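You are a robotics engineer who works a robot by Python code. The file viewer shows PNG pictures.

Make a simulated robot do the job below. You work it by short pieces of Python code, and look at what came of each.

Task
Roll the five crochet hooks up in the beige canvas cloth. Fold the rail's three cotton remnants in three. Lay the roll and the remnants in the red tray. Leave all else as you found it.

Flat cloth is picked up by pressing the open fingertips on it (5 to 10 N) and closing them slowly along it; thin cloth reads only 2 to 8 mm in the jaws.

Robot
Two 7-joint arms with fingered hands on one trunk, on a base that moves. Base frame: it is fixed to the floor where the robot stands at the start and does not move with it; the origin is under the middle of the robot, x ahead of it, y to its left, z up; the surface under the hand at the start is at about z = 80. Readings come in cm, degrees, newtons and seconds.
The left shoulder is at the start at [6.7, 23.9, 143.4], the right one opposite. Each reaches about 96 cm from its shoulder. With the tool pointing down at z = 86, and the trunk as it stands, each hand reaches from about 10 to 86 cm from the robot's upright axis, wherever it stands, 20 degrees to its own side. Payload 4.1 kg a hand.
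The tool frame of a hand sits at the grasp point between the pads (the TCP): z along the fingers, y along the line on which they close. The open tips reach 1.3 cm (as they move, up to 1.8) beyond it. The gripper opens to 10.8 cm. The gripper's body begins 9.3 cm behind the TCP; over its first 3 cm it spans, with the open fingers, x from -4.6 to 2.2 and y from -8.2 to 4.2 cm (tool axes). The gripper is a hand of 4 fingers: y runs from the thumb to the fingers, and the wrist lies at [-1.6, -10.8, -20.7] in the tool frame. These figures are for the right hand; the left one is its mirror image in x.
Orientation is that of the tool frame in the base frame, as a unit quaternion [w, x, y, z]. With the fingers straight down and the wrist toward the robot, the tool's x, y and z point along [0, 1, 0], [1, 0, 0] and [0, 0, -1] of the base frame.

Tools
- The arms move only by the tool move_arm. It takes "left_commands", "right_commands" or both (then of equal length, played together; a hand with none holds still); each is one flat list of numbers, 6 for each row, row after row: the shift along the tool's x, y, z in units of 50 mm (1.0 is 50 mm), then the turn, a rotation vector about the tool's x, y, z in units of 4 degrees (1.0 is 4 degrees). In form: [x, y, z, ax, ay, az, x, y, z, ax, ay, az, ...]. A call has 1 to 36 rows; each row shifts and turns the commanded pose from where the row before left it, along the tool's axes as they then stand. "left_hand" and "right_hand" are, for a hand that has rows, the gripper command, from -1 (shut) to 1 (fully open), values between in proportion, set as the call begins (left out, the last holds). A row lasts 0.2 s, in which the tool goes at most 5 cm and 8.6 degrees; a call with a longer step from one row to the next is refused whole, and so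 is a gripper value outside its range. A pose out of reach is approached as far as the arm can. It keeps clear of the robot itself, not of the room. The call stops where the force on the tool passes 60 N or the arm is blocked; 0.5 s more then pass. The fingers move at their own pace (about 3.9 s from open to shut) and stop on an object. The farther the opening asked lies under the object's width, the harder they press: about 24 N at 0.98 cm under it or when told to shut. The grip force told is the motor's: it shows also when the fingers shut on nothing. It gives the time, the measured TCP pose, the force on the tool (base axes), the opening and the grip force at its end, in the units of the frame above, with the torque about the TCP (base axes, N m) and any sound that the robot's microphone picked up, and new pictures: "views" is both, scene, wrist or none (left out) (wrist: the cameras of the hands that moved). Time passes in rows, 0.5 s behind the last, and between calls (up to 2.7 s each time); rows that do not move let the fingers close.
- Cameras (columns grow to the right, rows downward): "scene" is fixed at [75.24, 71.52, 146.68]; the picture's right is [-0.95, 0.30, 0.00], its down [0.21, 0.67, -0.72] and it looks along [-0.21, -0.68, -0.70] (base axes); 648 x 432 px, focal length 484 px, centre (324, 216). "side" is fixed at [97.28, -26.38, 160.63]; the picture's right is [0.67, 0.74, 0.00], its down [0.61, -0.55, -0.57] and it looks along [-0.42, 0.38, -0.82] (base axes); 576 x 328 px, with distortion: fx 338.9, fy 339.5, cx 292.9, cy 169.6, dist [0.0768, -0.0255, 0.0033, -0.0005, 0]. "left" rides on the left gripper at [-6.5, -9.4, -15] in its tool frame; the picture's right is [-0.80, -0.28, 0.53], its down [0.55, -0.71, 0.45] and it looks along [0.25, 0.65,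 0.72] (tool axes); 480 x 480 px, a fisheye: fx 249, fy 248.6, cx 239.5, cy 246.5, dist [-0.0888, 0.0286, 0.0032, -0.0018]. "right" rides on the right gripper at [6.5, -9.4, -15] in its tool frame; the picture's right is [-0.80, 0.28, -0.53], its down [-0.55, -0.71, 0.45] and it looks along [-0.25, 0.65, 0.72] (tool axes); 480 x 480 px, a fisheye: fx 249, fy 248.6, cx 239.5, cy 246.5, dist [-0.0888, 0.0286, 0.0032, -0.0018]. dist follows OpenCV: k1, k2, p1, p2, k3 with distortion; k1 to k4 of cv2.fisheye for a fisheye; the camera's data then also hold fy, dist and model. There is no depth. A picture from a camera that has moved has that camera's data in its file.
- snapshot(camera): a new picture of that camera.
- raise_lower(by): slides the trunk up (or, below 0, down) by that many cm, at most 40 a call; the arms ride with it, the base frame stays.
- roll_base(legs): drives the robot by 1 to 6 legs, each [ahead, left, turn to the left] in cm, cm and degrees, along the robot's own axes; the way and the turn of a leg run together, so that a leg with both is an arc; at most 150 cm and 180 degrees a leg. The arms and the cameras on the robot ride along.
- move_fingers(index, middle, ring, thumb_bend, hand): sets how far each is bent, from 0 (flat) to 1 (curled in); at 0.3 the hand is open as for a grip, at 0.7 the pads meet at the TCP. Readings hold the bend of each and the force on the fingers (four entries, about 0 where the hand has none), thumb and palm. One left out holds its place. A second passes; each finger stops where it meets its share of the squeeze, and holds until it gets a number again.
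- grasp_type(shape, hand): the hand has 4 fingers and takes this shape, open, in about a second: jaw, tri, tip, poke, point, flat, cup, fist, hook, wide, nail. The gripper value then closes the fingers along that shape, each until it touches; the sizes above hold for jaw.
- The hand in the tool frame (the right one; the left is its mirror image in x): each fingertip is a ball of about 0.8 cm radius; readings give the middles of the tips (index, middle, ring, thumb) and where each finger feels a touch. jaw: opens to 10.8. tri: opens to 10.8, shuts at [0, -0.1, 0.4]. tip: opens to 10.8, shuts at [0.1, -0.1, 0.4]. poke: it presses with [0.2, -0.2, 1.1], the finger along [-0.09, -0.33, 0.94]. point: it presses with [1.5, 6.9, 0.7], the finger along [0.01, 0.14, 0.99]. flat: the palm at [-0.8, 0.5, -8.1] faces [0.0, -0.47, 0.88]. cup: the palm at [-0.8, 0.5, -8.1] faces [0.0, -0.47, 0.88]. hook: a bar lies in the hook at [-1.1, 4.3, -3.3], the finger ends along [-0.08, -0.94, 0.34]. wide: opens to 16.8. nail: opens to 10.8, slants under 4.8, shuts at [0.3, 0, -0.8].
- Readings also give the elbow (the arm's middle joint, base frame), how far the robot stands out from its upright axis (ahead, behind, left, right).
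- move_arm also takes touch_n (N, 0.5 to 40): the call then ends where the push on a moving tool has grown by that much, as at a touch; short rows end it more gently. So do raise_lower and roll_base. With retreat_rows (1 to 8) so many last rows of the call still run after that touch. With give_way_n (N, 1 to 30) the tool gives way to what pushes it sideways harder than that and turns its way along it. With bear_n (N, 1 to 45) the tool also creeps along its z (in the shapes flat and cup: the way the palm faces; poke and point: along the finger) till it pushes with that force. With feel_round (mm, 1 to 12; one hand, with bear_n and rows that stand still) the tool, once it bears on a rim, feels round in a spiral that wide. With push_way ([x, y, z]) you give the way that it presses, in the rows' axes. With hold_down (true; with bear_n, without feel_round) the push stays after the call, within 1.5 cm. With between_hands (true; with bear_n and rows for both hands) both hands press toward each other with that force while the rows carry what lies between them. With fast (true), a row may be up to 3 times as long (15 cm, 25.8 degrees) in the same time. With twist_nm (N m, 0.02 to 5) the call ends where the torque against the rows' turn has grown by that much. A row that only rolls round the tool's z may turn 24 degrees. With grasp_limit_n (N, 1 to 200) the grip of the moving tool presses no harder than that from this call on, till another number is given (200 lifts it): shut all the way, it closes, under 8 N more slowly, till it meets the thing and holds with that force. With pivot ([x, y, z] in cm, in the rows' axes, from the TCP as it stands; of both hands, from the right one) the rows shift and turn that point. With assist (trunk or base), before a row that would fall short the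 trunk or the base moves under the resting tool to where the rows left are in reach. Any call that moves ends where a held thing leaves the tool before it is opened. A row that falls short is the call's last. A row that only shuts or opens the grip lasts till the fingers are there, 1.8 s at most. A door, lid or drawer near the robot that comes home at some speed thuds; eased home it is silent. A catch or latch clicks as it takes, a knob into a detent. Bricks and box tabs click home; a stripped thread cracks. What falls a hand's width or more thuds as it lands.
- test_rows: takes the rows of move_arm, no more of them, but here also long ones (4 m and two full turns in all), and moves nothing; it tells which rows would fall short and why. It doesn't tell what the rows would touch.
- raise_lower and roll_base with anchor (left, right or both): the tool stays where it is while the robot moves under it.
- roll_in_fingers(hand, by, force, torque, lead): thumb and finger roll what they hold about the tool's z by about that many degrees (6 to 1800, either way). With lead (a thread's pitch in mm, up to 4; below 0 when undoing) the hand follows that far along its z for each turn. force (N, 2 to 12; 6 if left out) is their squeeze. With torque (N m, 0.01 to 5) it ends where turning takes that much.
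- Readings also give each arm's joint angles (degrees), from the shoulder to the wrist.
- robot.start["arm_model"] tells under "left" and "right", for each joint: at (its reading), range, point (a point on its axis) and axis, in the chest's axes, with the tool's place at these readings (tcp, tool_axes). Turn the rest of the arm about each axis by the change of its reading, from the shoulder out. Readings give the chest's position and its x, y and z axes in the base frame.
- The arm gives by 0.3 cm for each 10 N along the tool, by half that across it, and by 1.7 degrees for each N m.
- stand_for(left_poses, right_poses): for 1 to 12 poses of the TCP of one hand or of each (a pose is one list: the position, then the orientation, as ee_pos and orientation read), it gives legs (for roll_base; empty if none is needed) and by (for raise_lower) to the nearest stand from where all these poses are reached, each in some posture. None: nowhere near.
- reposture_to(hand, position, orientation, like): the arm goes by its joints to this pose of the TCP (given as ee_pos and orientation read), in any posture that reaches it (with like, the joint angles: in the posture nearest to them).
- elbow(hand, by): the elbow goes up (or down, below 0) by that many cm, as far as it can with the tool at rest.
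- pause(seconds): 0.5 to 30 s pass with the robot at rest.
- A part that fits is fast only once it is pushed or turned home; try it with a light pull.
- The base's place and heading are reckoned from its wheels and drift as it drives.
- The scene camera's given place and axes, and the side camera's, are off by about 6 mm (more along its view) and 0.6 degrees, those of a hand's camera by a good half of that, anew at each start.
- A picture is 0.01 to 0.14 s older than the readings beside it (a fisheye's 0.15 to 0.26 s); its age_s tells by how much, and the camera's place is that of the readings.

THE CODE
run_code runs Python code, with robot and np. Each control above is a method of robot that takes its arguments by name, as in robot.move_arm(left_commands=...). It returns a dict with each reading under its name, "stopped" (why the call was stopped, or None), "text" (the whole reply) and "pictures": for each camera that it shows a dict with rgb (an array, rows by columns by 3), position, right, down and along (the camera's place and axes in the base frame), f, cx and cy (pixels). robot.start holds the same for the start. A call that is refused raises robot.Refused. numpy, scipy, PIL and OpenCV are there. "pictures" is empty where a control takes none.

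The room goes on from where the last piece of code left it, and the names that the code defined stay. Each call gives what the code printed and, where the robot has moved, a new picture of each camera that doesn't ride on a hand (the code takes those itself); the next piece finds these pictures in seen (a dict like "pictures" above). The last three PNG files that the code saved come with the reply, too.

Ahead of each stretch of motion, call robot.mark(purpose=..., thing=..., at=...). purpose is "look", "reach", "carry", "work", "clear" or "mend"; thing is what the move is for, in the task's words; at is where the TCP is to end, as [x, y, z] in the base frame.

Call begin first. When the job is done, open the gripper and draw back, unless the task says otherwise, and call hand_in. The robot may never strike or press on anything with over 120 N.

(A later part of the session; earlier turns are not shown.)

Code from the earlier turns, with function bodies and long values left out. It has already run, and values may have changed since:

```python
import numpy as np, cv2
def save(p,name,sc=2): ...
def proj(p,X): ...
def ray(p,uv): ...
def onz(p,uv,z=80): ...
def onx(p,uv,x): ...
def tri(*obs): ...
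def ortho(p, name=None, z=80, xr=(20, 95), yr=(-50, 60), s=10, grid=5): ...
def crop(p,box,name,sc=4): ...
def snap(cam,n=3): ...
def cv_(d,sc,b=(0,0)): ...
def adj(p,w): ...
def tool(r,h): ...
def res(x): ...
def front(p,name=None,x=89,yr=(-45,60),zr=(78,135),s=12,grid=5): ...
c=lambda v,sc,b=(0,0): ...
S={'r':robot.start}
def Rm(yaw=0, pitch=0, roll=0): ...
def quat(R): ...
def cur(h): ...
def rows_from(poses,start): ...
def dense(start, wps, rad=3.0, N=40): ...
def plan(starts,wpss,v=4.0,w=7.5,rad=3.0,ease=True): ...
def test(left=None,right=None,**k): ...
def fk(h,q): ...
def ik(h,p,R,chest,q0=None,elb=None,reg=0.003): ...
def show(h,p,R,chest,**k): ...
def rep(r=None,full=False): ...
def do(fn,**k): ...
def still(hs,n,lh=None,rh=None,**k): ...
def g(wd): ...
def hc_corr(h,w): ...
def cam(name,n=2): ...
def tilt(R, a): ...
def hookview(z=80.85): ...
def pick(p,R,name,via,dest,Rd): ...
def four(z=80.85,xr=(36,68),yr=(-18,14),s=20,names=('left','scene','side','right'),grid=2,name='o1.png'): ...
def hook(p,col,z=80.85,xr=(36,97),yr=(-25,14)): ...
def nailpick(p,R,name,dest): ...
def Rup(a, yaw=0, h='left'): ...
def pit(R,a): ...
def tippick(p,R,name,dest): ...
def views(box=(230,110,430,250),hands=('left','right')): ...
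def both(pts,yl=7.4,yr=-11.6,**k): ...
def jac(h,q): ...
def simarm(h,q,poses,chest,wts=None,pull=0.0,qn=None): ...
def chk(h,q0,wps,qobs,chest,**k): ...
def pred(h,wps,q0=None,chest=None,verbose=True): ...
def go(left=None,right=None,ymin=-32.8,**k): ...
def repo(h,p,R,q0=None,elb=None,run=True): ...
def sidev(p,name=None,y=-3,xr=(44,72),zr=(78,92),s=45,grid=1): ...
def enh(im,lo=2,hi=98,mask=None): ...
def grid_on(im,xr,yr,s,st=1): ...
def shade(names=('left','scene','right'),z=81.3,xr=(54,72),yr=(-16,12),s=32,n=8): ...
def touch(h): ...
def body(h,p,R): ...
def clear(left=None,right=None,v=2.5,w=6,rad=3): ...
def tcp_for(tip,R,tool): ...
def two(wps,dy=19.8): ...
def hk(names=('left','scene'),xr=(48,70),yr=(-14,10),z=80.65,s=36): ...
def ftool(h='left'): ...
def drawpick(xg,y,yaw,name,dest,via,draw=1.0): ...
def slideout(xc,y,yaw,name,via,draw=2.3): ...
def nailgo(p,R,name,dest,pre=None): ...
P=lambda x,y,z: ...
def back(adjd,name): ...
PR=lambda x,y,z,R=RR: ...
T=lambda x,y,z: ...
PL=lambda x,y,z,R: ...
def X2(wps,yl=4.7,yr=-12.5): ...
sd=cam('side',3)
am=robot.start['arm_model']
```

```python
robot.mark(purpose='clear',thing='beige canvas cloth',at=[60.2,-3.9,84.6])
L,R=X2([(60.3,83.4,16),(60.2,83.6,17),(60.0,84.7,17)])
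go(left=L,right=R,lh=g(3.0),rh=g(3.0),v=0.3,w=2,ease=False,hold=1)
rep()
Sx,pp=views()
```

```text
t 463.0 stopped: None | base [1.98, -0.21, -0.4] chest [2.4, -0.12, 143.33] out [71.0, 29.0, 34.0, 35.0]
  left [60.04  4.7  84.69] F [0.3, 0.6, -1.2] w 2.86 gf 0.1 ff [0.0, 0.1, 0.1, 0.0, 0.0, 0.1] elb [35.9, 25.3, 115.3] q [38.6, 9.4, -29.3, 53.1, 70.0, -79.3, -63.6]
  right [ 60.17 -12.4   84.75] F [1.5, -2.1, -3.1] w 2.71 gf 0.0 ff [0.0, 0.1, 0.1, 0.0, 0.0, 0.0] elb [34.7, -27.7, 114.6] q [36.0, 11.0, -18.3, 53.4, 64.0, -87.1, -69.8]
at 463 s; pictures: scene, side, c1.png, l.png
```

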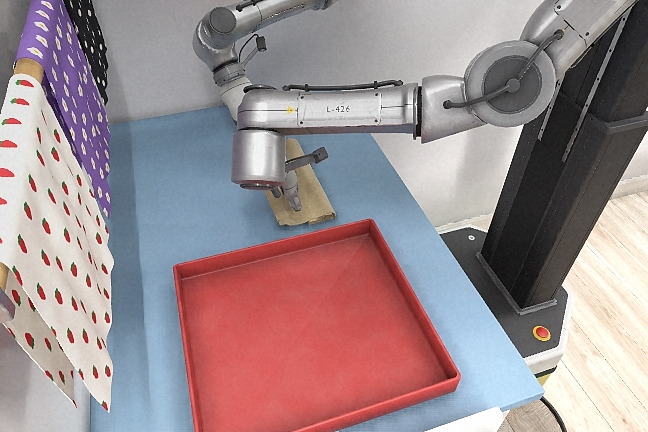

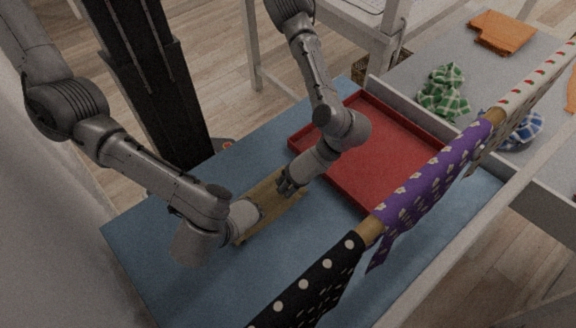

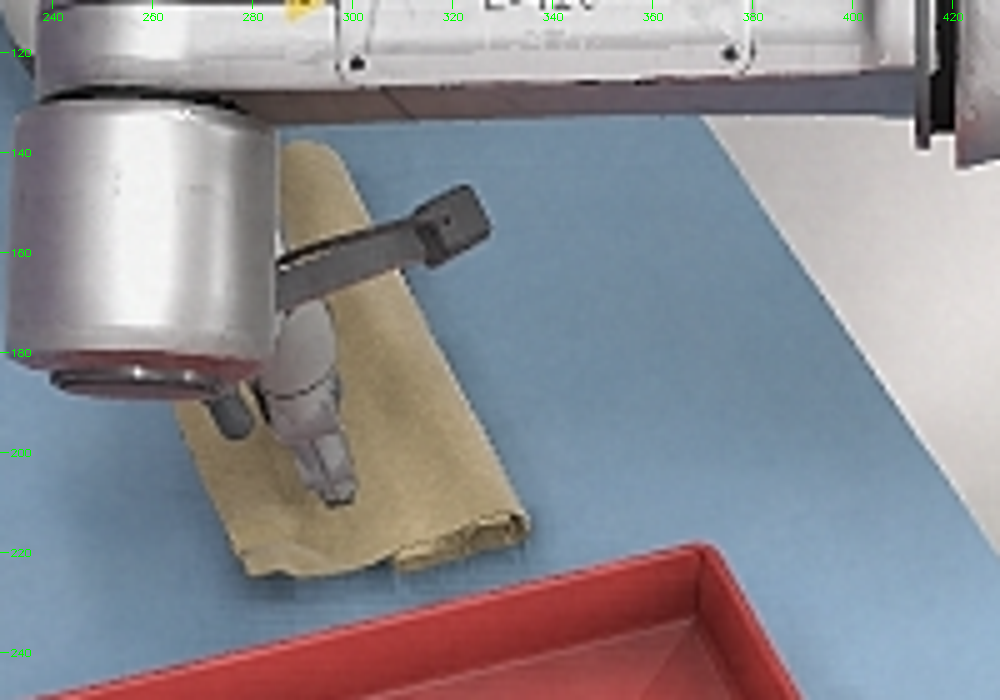

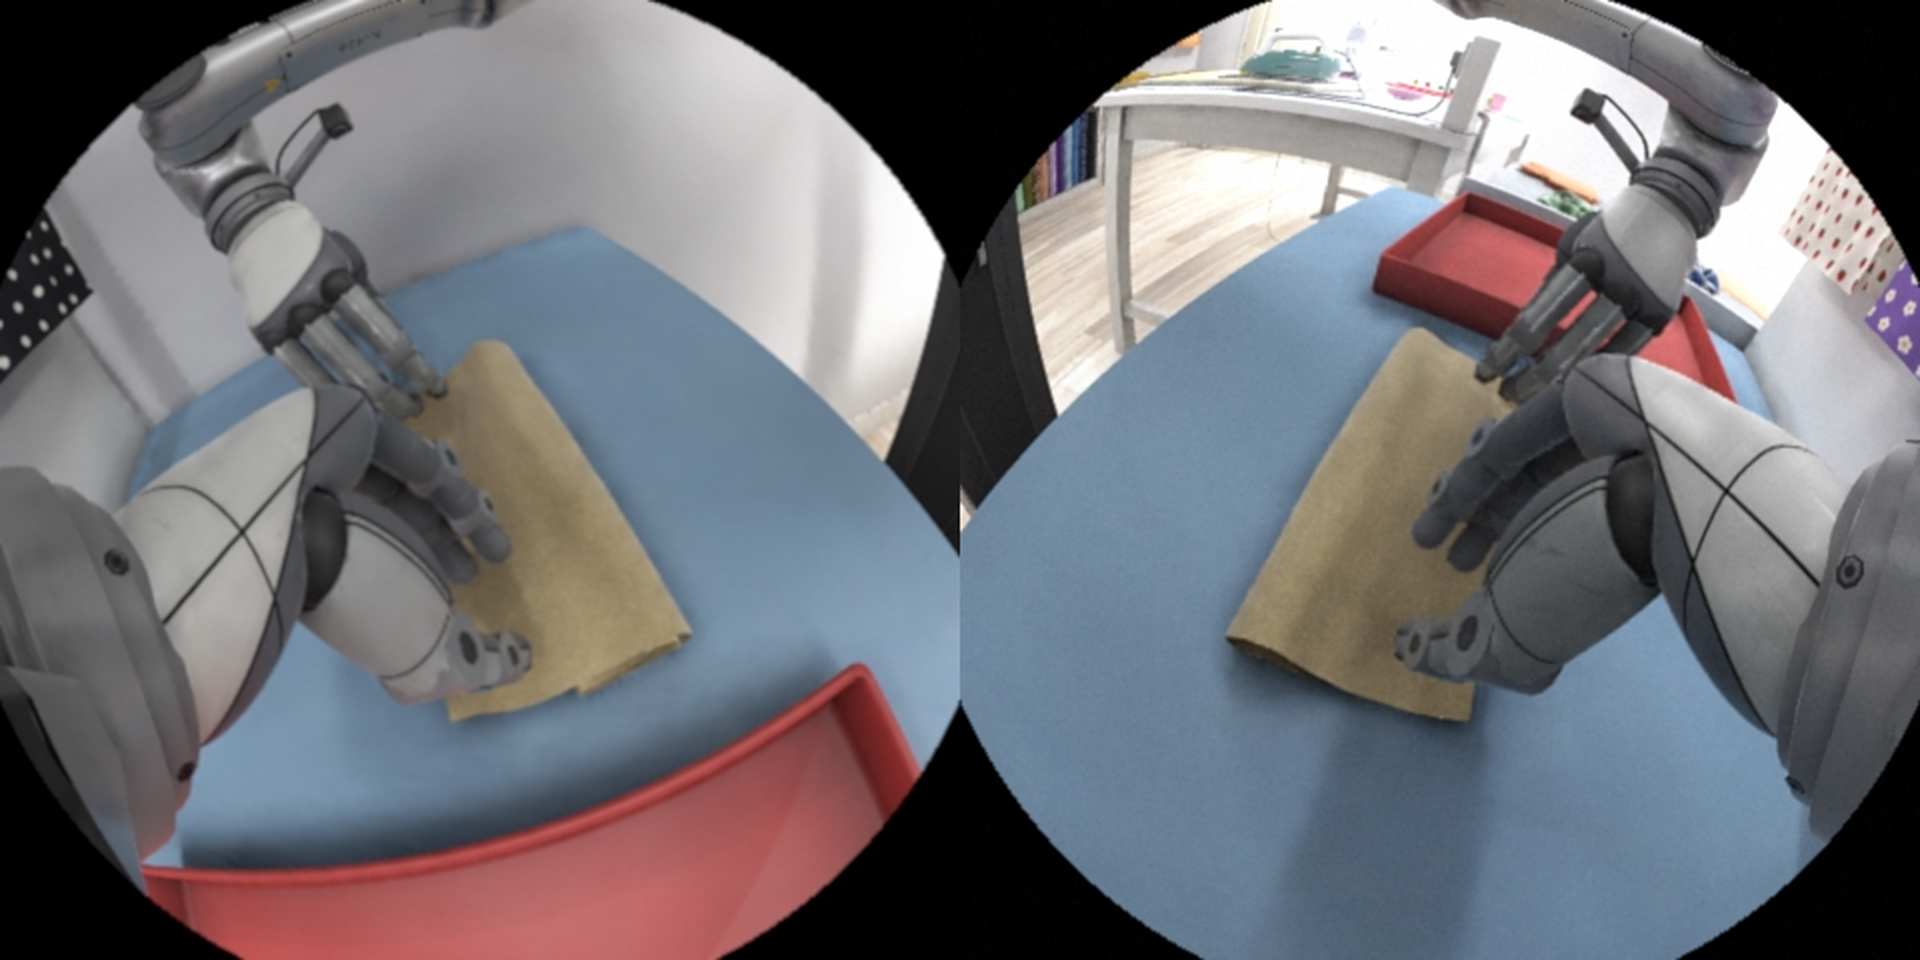

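```python
ps=four(z=80.6,xr=(46,70),yr=(-19,12),s=24)
Sx=ps[1];crop(Sx,(270,200,345,235),'c1.png',14)
pl,pr=ps[0],ps[3]
print('tail corner L',tri((Sx,(278.5,224.3)),(pl,(226,360))))
print('far tube L',tri((Sx,(309,223)),(pl,(290,347))))
print('near L',tri((Sx,(335.5,215)),(pl,(345,319))))
print('R tail corner',onz(pr,((1469-960)/2,720/2),80.3),'near',onz(pr,((1227-960)/2,637/2),81.3))
crop(pr,(120,280,280,380),'c2.png',7)
```

```text
tail corner L (array([63.8 ,  7.88, 81.16]), [0.1, 0.1])
far tube L (array([58.17,  8.69, 80.59]), [0.02, 0.02])
near L (array([52.86,  8.61, 81.01]), [0.06, 0.06])
R tail corner [ 63.6746361  -15.84421423  80.3       ] near [ 53.02906959 -16.8663086   81.3       ]
at 463 s; pictures: o1.png, c1.png, c2.png
```

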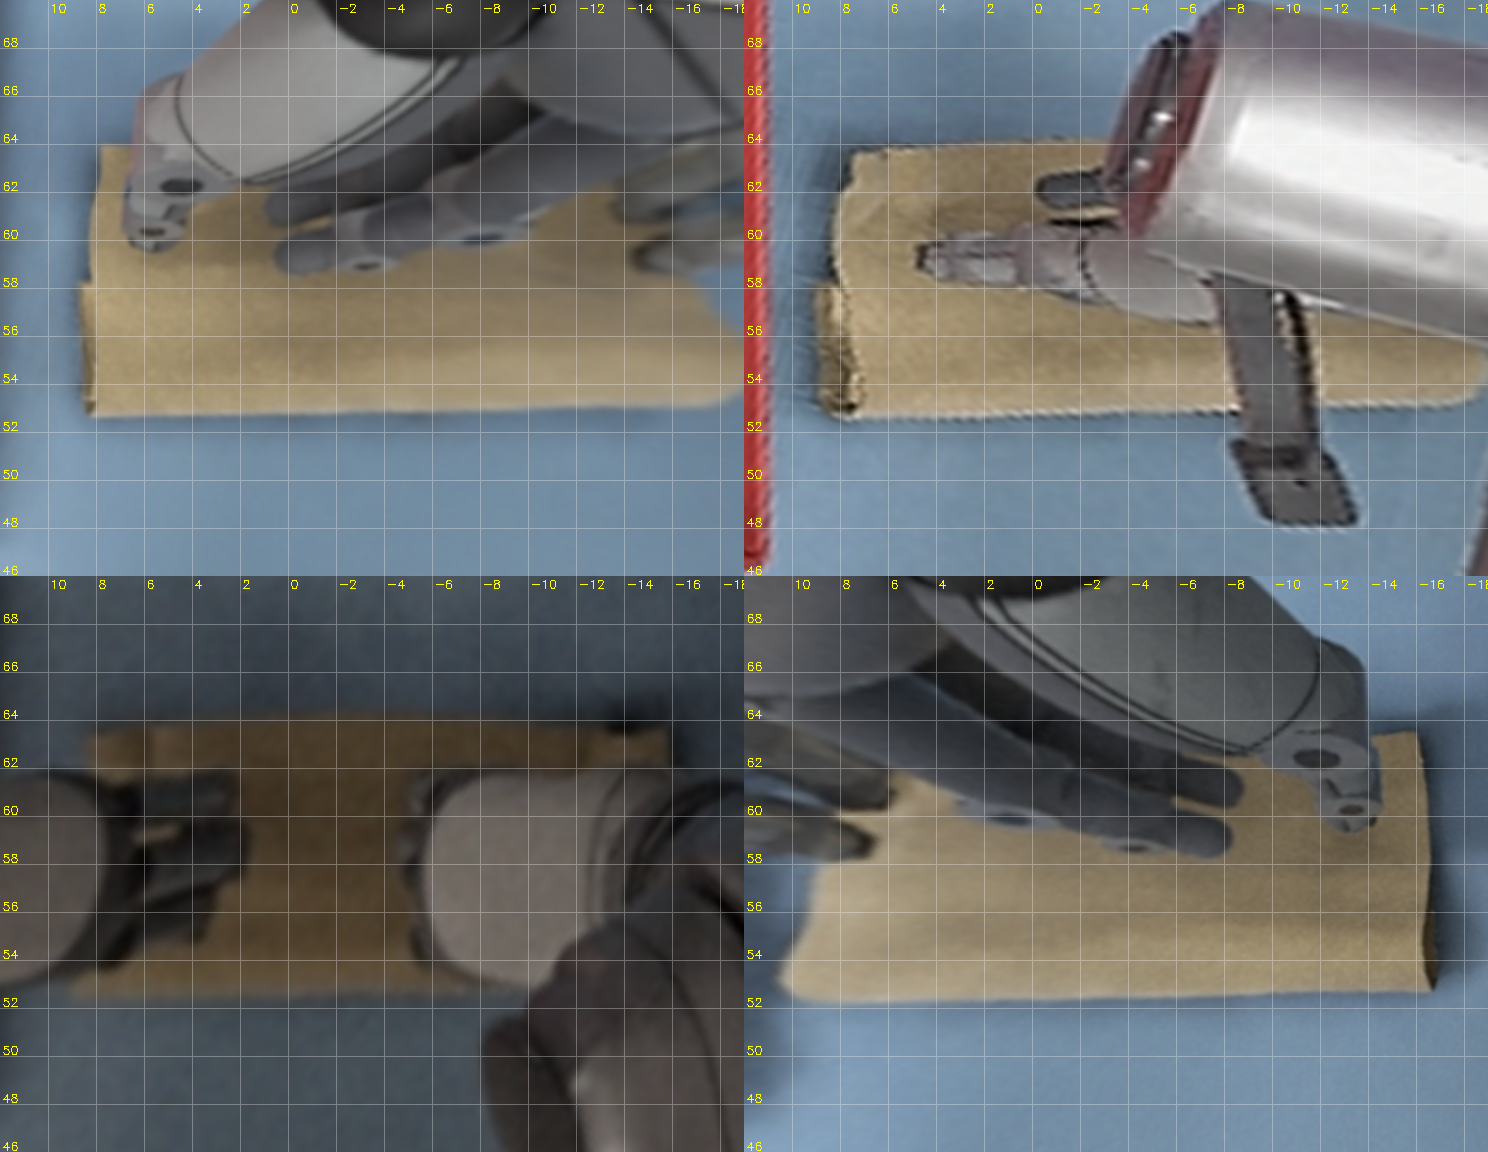

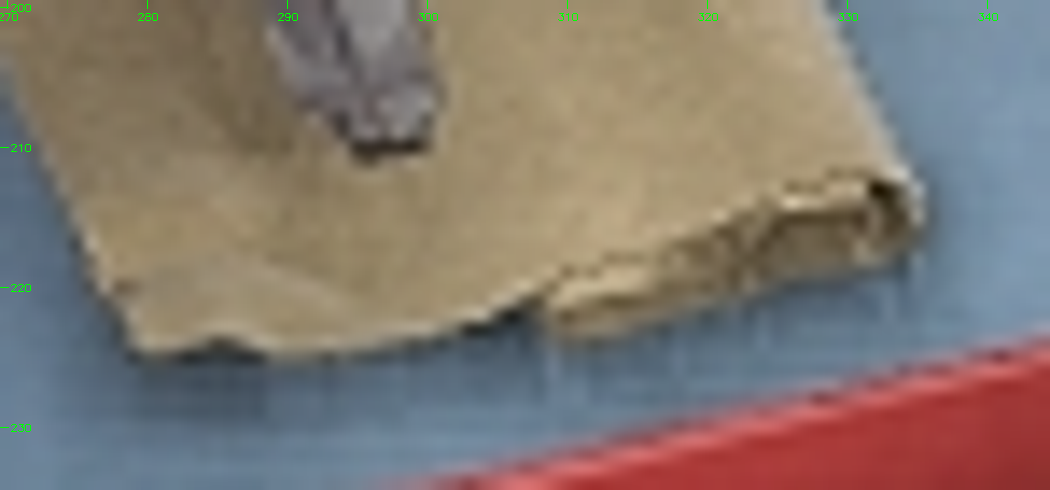

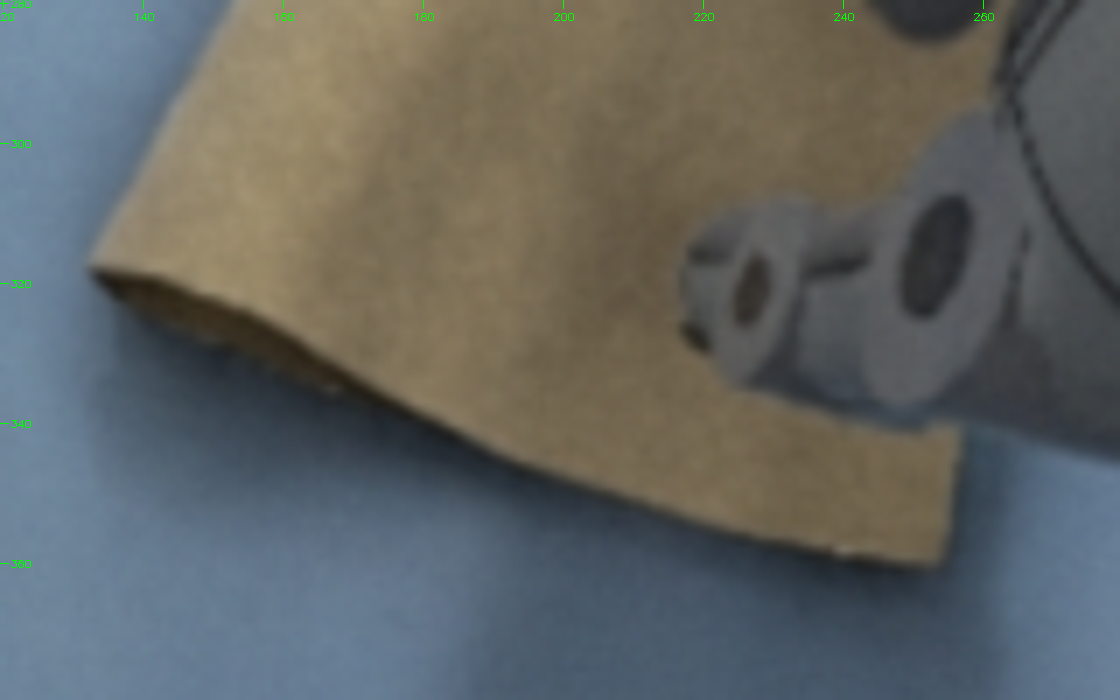

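```python
rep(full=True)
RL=Rm(0,0,-7);RR=Rm(0,0,7)
yl,yr=3.2,-11.0
L=[([59.0,4.5,87.5],Rm(-70,2,-10)),([55.2,yl+0.3,87.5],Rm(-8,0,-7)),([55.0,yl,85.3],RL)]
R=[([59.2,-12.3,87.5],Rm(70,2,10)),([55.4,yr-0.3,87.5],Rm(8,0,7)),([55.2,yr,85.3],RR)]
clear(L,R);ql=pred('left',L);qr=pred('right',R)
print(test(L,R)['text'])
ch=np.array(S['r']['chest position'],float)
for dx,dy,dz in[(0,0,0),(8.5,0,0),(8.5,0,-10),(0,0,-10),(8.5,12,0)]:
  for pit in(0,-25):
    o=[]
    for h,p,R_,q0 in(('left',[53.5,yl+34.2,84],Rm(0,pit,-7),ql),('right',[53.5,yr+34.2,84],Rm(0,pit,7),qr)):
        q,e,pts=ik(h,np.array(p),R_,ch+[dx,dy,dz],q0=q0);o.append((round(float(e),2),q.round(0).tolist(),pts[3].round(0).tolist()))
    print(dx,dy,dz,pit,o)
```

```text
t 463.0 stopped: None | base [1.98, -0.21, -0.4] chest [2.4, -0.12, 143.33] out [71.0, 29.0, 34.0, 35.0]
  left [60.04  4.7  84.69] F [0.3, 0.6, -1.2] w 2.86 gf 0.1 ff [0.0, 0.1, 0.1, 0.0, 0.0, 0.1] elb [35.9, 25.3, 115.3] q [38.6, 9.4, -29.3, 53.1, 70.0, -79.3, -63.6]
     tips [[59.2, 2.39, 84.7], [60.85, 2.34, 84.11], [62.72, 2.39, 83.94], [60.03, 7.08, 84.2]] tool [[-0.81, 2.3, 0.32], [0.94, 2.35, 0.4], [2.78, 2.32, 0.02], [0.14, -2.4, 0.38]] [0.59, 0.59, 0.59, 0.6]
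  right [ 60.17 -12.4   84.75] F [1.5, -2.1, -3.1] w 2.71 gf 0.0 ff [0.0, 0.1, 0.1, 0.0, 0.0, 0.0] elb [34.7, -27.7, 114.6] q [36.0, 11.0, -18.3, 53.4, 64.0, -87.1, -69.8]
     tips [[59.17, -10.16, 84.59], [61.03, -10.17, 84.06], [62.81, -10.15, 84.05], [60.09, -14.63, 84.34]] tool [[0.92, 2.22, 0.52], [-1.01, 2.22, 0.49], [-2.72, 2.27, -0.02], [-0.06, -2.24, 0.34]] [0.59, 0.59, 0.59, 0.6]
clear [ 6.1  6.5  6.9  7.2  7.6  7.9  8.3  8.7  9.1  9.5  9.9 10.3  8.   5.6
  3.2  0.9 -0.2]
left q [ -2. -14. -21.  89. -22. -55.  25.] elbow [ 11.2  13.3 106.5] elbow y range 13.3 29.0 zmin 105.5 wrist y 7.3 17.2 zmin 104.5
right q [ -2. -16.  -8.  94. -14. -57.   8.] elbow [ 10.8 -12.9 106.6] elbow y range -29.6 -12.9 zmin 105.5 wrist y -24.8 -15.1 zmin 104.5
every row is in reach
left fingertips at the last pose, as now bent (base frame): [[57.2, 2.3, 85.0], [57.2, 4.1, 84.8], [57.2, 5.9, 85.0], [52.5, 3.2, 84.9]]
right fingertips at the last pose, as now bent (base frame): [[57.4, -10.1, 84.8], [57.4, -12.0, 84.6], [57.5, -13.7, 84.9], [52.9, -11.1, 84.9]]
0 0 0 0 [(0.0, [-5.0, 21.0, -5.0, 97.0, 23.0, -53.0, 7.0], [9.0, 37.0, 107.0]), (0.01, [23.0, -21.0, -56.0, 48.0, -28.0, -57.0, 80.0], [23.0, -7.0, 112.0])]
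0 0 0 -25 [(0.0, [10.0, 15.0, 3.0, 85.0, 22.0, -84.0, -1.0], [19.0, 34.0, 108.0]), (0.01, [41.0, -21.0, -55.0, 39.0, 16.0, -64.0, 65.0], [31.0, -5.0, 117.0])]
8.5 0 0 0 [(0.0, [-17.0, 24.0, -7.0, 107.0, 22.0, -50.0, 10.0], [9.0, 39.0, 109.0]), (0.01, [7.0, -21.0, -58.0, 59.0, -39.0, -61.0, 77.0], [23.0, -8.0, 109.0])]
8.5 0 0 -25 [(0.0, [-2.0, 15.0, 3.0, 99.0, 22.0, -86.0, 0.0], [19.0, 34.0, 106.0]), (0.01, [22.0, -21.0, -53.0, 58.0, -1.0, -74.0, 64.0], [31.0, -7.0, 111.0])]
8.5 0 -10 0 [(0.0, [-16.0, 22.0, 1.0, 123.0, 24.0, -68.0, 9.0], [9.0, 38.0, 99.0]), (0.0, [7.0, -21.0, -60.0, 77.0, -35.0, -77.0, 67.0], [23.0, -8.0, 99.0])]
8.5 0 -10 -25 [(0.0, [0.0, 15.0, 8.0, 113.0, 23.0, -103.0, 2.0], [21.0, 34.0, 96.0]), (0.0, [23.0, -21.0, -52.0, 75.0, -2.0, -92.0, 62.0], [31.0, -7.0, 102.0])]
0 0 -10 0 [(0.0, [-4.0, 20.0, 1.0, 112.0, 23.0, -70.0, 8.0], [10.0, 37.0, 97.0]), (0.0, [21.0, -21.0, -53.0, 68.0, -26.0, -73.0, 68.0], [22.0, -7.0, 101.0])]
0 0 -10 -25 [(0.0, [12.0, 15.0, 7.0, 99.0, 22.0, -100.0, 1.0], [21.0, 34.0, 98.0]), (0.0, [37.0, -21.0, -44.0, 60.0, 6.0, -84.0, 60.0], [29.0, -6.0, 106.0])]
8.5 12 0 0 [(0.0, [-17.0, 10.0, -14.0, 110.0, 4.0, -54.0, 15.0], [9.0, 42.0, 106.0]), (0.0, [-12.0, -21.0, -39.0, 80.0, -44.0, -51.0, 47.0], [13.0, 4.0, 109.0])]
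8.5 12 0 -25 [(0.0, [-3.0, 4.0, -5.0, 103.0, 10.0, -87.0, 6.0], [19.0, 38.0, 105.0]), (0.0, [4.0, -21.0, -34.0, 77.0, -17.0, -78.0, 38.0], [23.0, 3.0, 109.0])]
at 463 s; pictures: scene, side
```

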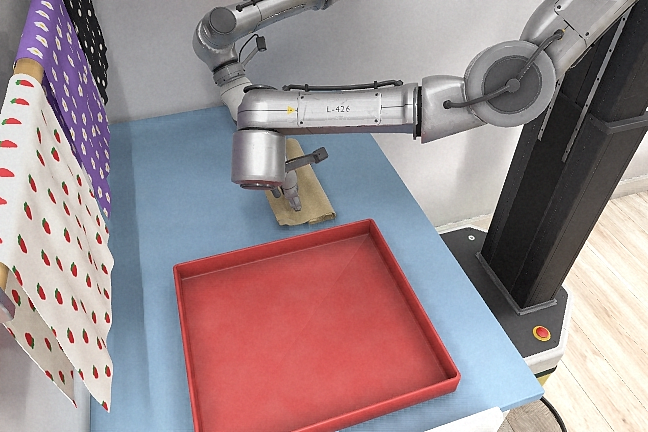

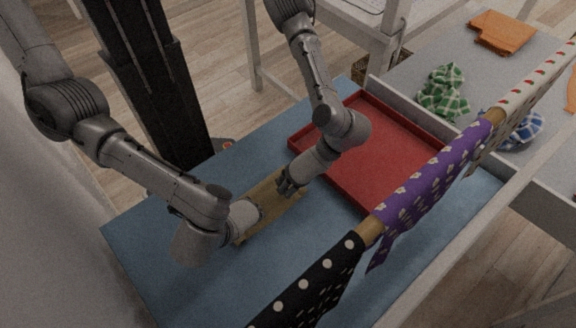

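```python
sd=cam('side',3);Sx=cam('scene',3);pr=cam('right',3)
crop(sd,(130,0,450,200),'c2.png',4)
crop(Sx,(400,150,648,432),'c1.png',4)
save(pr['rgb'],'l.png',2)
print('leg',onz(sd,(256,92),0),'basket',onz(sd,(358,78),0),onz(sd,(353,66),25))
print('base estop',tri((Sx,(541,333)),(sd,(226,145))))
```

```text
leg [-51.23792641  70.04089207   0.        ] basket [-14.66419659 132.41564241   0.        ] [ -6.67014031 113.46092832  25.        ]
base estop (array([-6.36, 19.16, 25.98]), [0.24, 0.24])
at 463 s; pictures: c2.png, c1.png, l.png
```

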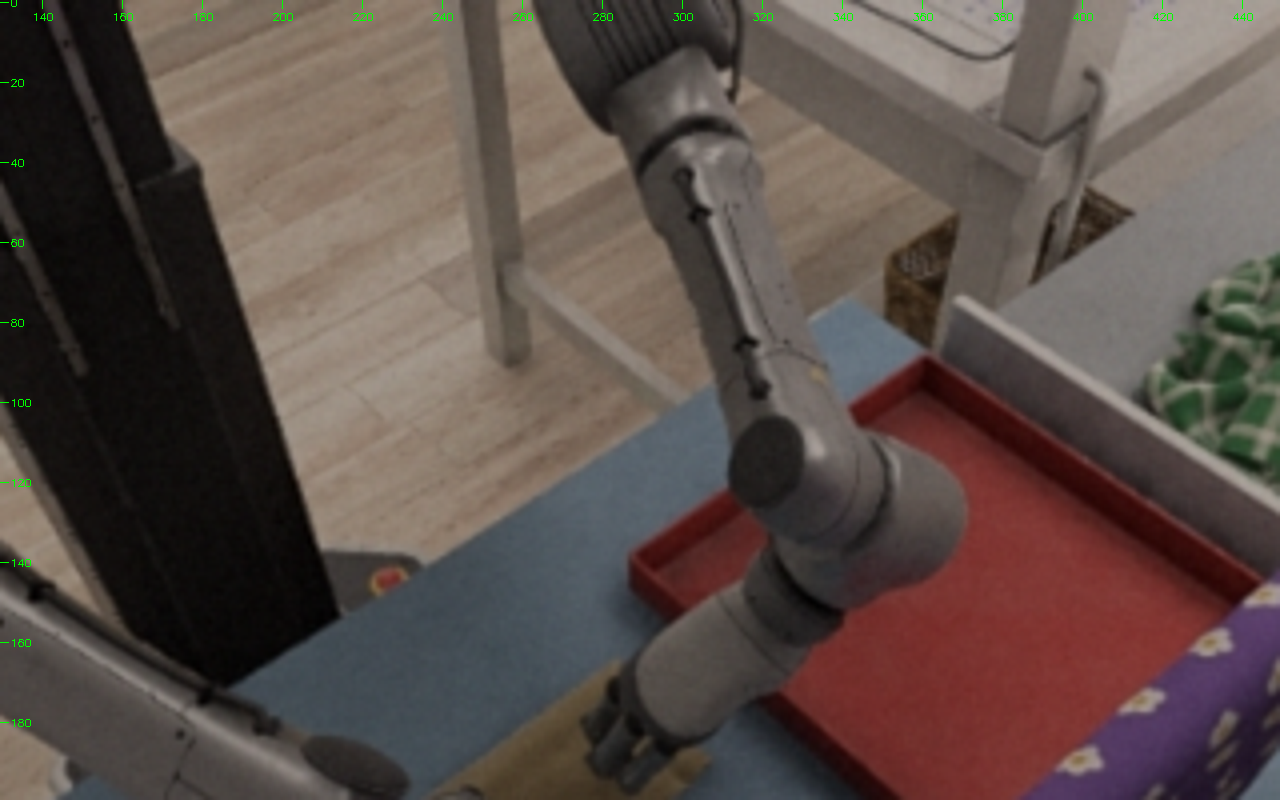

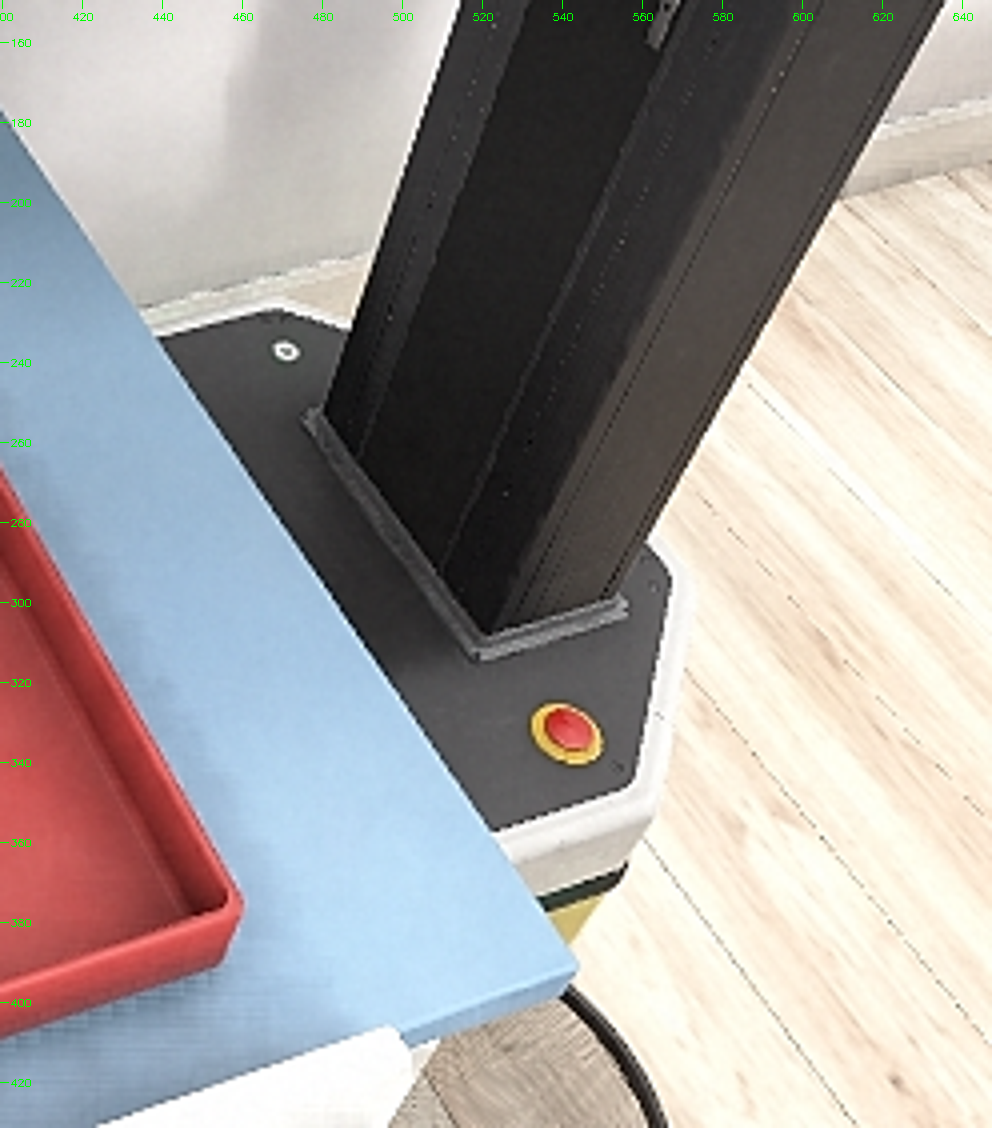

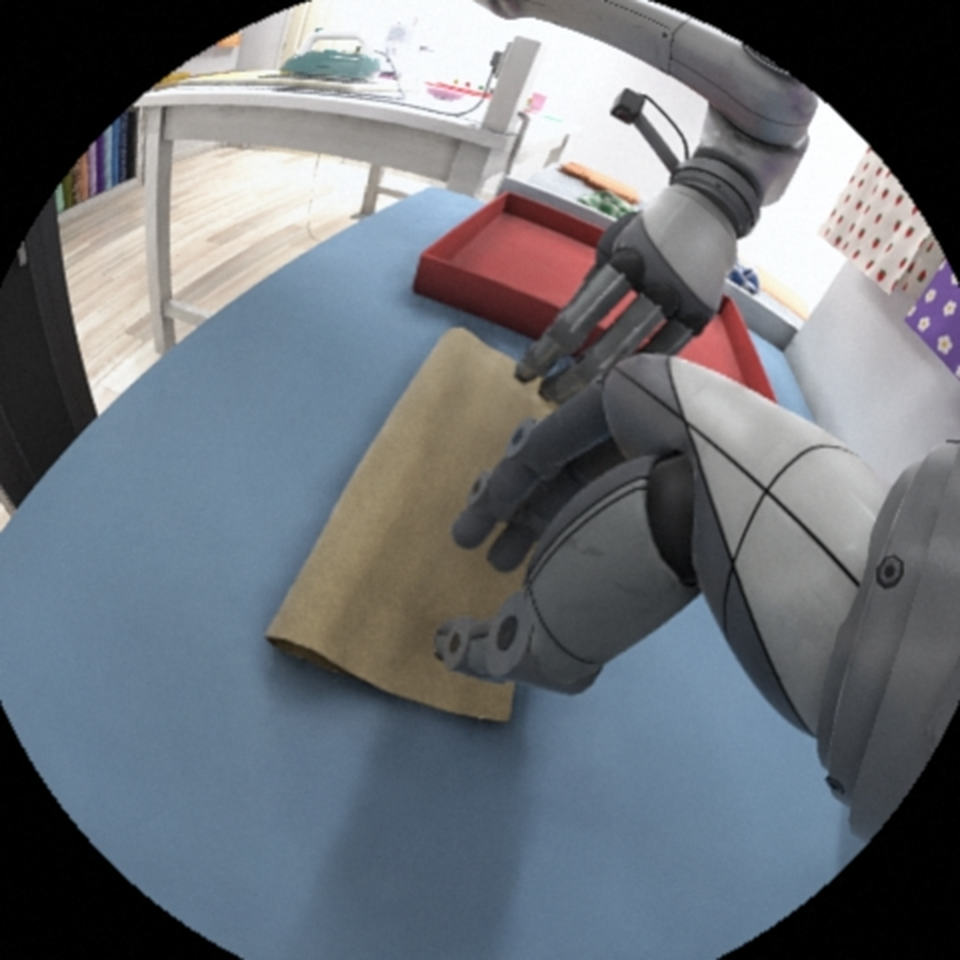

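```python
for z in(22,26,30,35,40):
    print(z,[onz(Sx,uv,z).round(1)[:2].tolist() for uv in[(541,397),(552,407),(560,419),(564,431)]])
print('base outline',[onz(Sx,uv,24.5).round(1)[:2].tolist() for uv in[(439,232),(470,225),(572,292),(563,349),(526,361)]])
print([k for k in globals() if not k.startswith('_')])
crop(Sx,(480,360,600,432),'c1.png',9)
```

```text
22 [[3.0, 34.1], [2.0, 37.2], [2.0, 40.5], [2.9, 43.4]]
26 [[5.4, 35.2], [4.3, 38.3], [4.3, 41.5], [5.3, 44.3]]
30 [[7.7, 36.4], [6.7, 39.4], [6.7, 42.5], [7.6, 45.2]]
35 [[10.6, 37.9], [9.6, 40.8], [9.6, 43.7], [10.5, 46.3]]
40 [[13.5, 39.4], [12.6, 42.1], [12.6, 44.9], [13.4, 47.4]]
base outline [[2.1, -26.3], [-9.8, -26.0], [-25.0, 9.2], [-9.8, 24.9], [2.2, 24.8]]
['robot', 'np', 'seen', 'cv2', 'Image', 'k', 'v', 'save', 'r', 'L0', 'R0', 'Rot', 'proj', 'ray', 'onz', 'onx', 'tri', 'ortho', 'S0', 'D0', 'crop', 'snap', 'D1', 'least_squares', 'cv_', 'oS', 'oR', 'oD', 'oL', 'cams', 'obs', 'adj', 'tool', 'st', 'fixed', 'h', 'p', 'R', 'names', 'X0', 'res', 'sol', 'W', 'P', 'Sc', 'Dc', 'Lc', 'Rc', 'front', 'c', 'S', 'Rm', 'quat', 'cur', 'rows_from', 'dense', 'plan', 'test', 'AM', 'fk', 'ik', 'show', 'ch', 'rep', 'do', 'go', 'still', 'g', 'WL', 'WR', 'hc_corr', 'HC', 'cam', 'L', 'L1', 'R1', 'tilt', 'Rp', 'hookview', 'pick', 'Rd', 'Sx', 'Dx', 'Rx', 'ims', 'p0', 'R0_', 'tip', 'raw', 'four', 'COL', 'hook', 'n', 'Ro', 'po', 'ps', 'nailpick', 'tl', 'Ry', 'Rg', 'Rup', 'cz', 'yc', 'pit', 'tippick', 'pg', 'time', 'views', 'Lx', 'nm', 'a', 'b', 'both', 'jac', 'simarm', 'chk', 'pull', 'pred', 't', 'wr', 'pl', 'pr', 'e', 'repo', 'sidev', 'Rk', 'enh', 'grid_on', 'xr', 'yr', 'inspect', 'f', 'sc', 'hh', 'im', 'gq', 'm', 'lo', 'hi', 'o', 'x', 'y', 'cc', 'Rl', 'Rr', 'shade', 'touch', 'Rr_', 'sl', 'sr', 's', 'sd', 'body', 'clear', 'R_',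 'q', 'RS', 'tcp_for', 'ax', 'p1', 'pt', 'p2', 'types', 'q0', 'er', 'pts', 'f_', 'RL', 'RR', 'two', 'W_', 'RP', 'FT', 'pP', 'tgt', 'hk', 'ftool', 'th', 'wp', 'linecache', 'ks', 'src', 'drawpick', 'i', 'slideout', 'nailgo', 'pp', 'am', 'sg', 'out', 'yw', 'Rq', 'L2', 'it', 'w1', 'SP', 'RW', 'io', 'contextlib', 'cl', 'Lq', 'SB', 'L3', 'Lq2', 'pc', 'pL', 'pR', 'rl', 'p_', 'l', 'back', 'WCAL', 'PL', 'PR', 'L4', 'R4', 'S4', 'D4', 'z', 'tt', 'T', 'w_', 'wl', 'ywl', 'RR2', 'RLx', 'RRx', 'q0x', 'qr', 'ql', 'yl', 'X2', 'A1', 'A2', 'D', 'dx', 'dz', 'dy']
at 463 s; pictures: c1.png
```

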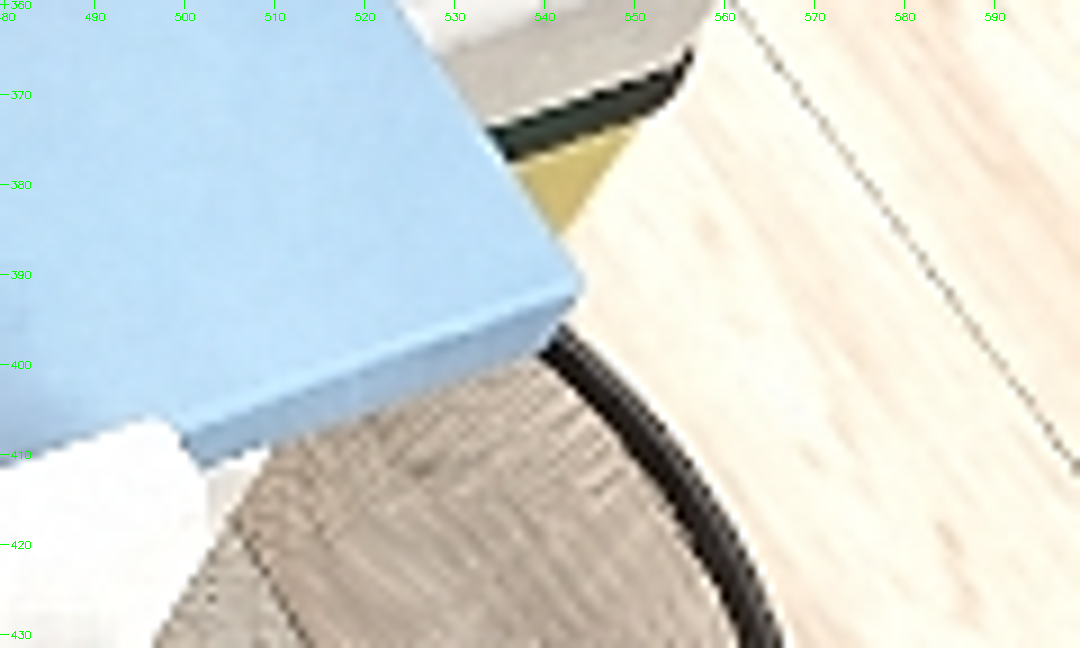

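```python
RL=Rm(0,0,-8);RR=Rm(0,0,8)
yl,yr=3.8,-11.6
L=[([59.0,4.7,87.0],Rm(-70,2,-10)),([55.4,yl+0.4,87.0],Rm(-12,0,-8)),([55.0,yl,85.3],RL)]
R=[([59.2,-12.4,87.0],Rm(70,2,10)),([55.6,yr-0.4,87.0],Rm(12,0,8)),([55.2,yr,85.3],RR)]
clear(L,R);pred('left',L);pred('right',R)
robot.mark(purpose='reach',thing='roll',at=[55.1,-3.9,85.3])
go(left=L,right=R,lh=g(7.2),rh=g(7.2),v=2.5,w=7.5)
rep(full=True)
ps=four(z=81.3,xr=(46,70),yr=(-19,12),s=24)
save(np.hstack([ps[0]['rgb'],ps[3]['rgb']]),'l.png',2)
```

```text
clear [ 6.2  6.6  7.1  7.5  8.   8.4  8.9  9.4  9.9 10.4 10.9 11.4  9.5  7.2
  4.9  2.6  1.5]
left q [ -2. -14. -20.  89. -20. -55.  23.] elbow [ 11.   13.5 106.4] elbow y range 13.5 29.0 zmin 105.5 wrist y 8.3 17.3 zmin 104.4
right q [ -2. -16.  -7.  95. -12. -57.   6.] elbow [ 10.8 -13.2 106.6] elbow y range -29.6 -13.2 zmin 105.4 wrist y -24.9 -16.1 zmin 104.5
t 467.4 stopped: None | base [1.98, -0.21, -0.4] chest [2.12, -0.11, 143.36] out [61.0, 29.0, 35.0, 34.0]
  left [54.94  3.76 85.32] F [0.4, 2.2, 0.2] w 7.26 gf 0.0 ff [0.0, 0.1, 0.0, 0.0, 0.0, 0.0] elb [15.9, 26.9, 105.7] q [6.9, 8.2, -43.0, 91.7, -12.9, -60.6, 53.9]
     tips [[59.38, 2.95, 85.06], [59.31, 4.75, 84.77], [59.28, 6.44, 84.91], [50.48, 4.16, 85.05]] tool [[-0.79, 4.44, 0.36], [1.04, 4.38, 0.39], [2.69, 4.35, 0.02], [0.45, -4.46, 0.22]] [0.43, 0.43, 0.43, 0.43]
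  right [ 55.19 -11.68  85.17] F [0.3, 0.7, -0.7] w 6.84 gf 0.1 ff [0.0, 0.0, 0.0, 0.0, 0.1, 0.0] elb [12.3, -27.3, 105.3] q [1.3, 7.3, -30.0, 95.8, -7.5, -57.7, 37.0]
     tips [[59.57, -10.66, 84.92], [59.47, -12.6, 84.6], [59.58, -14.26, 84.84], [50.89, -12.11, 84.82]] tool [[0.96, 4.38, 0.4], [-1.01, 4.28, 0.44], [-2.62, 4.38, -0.03], [-0.46, -4.3, 0.28]] [0.44, 0.44, 0.44, 0.46]
at 467 s; pictures: scene, side, o1.png, l.png
```

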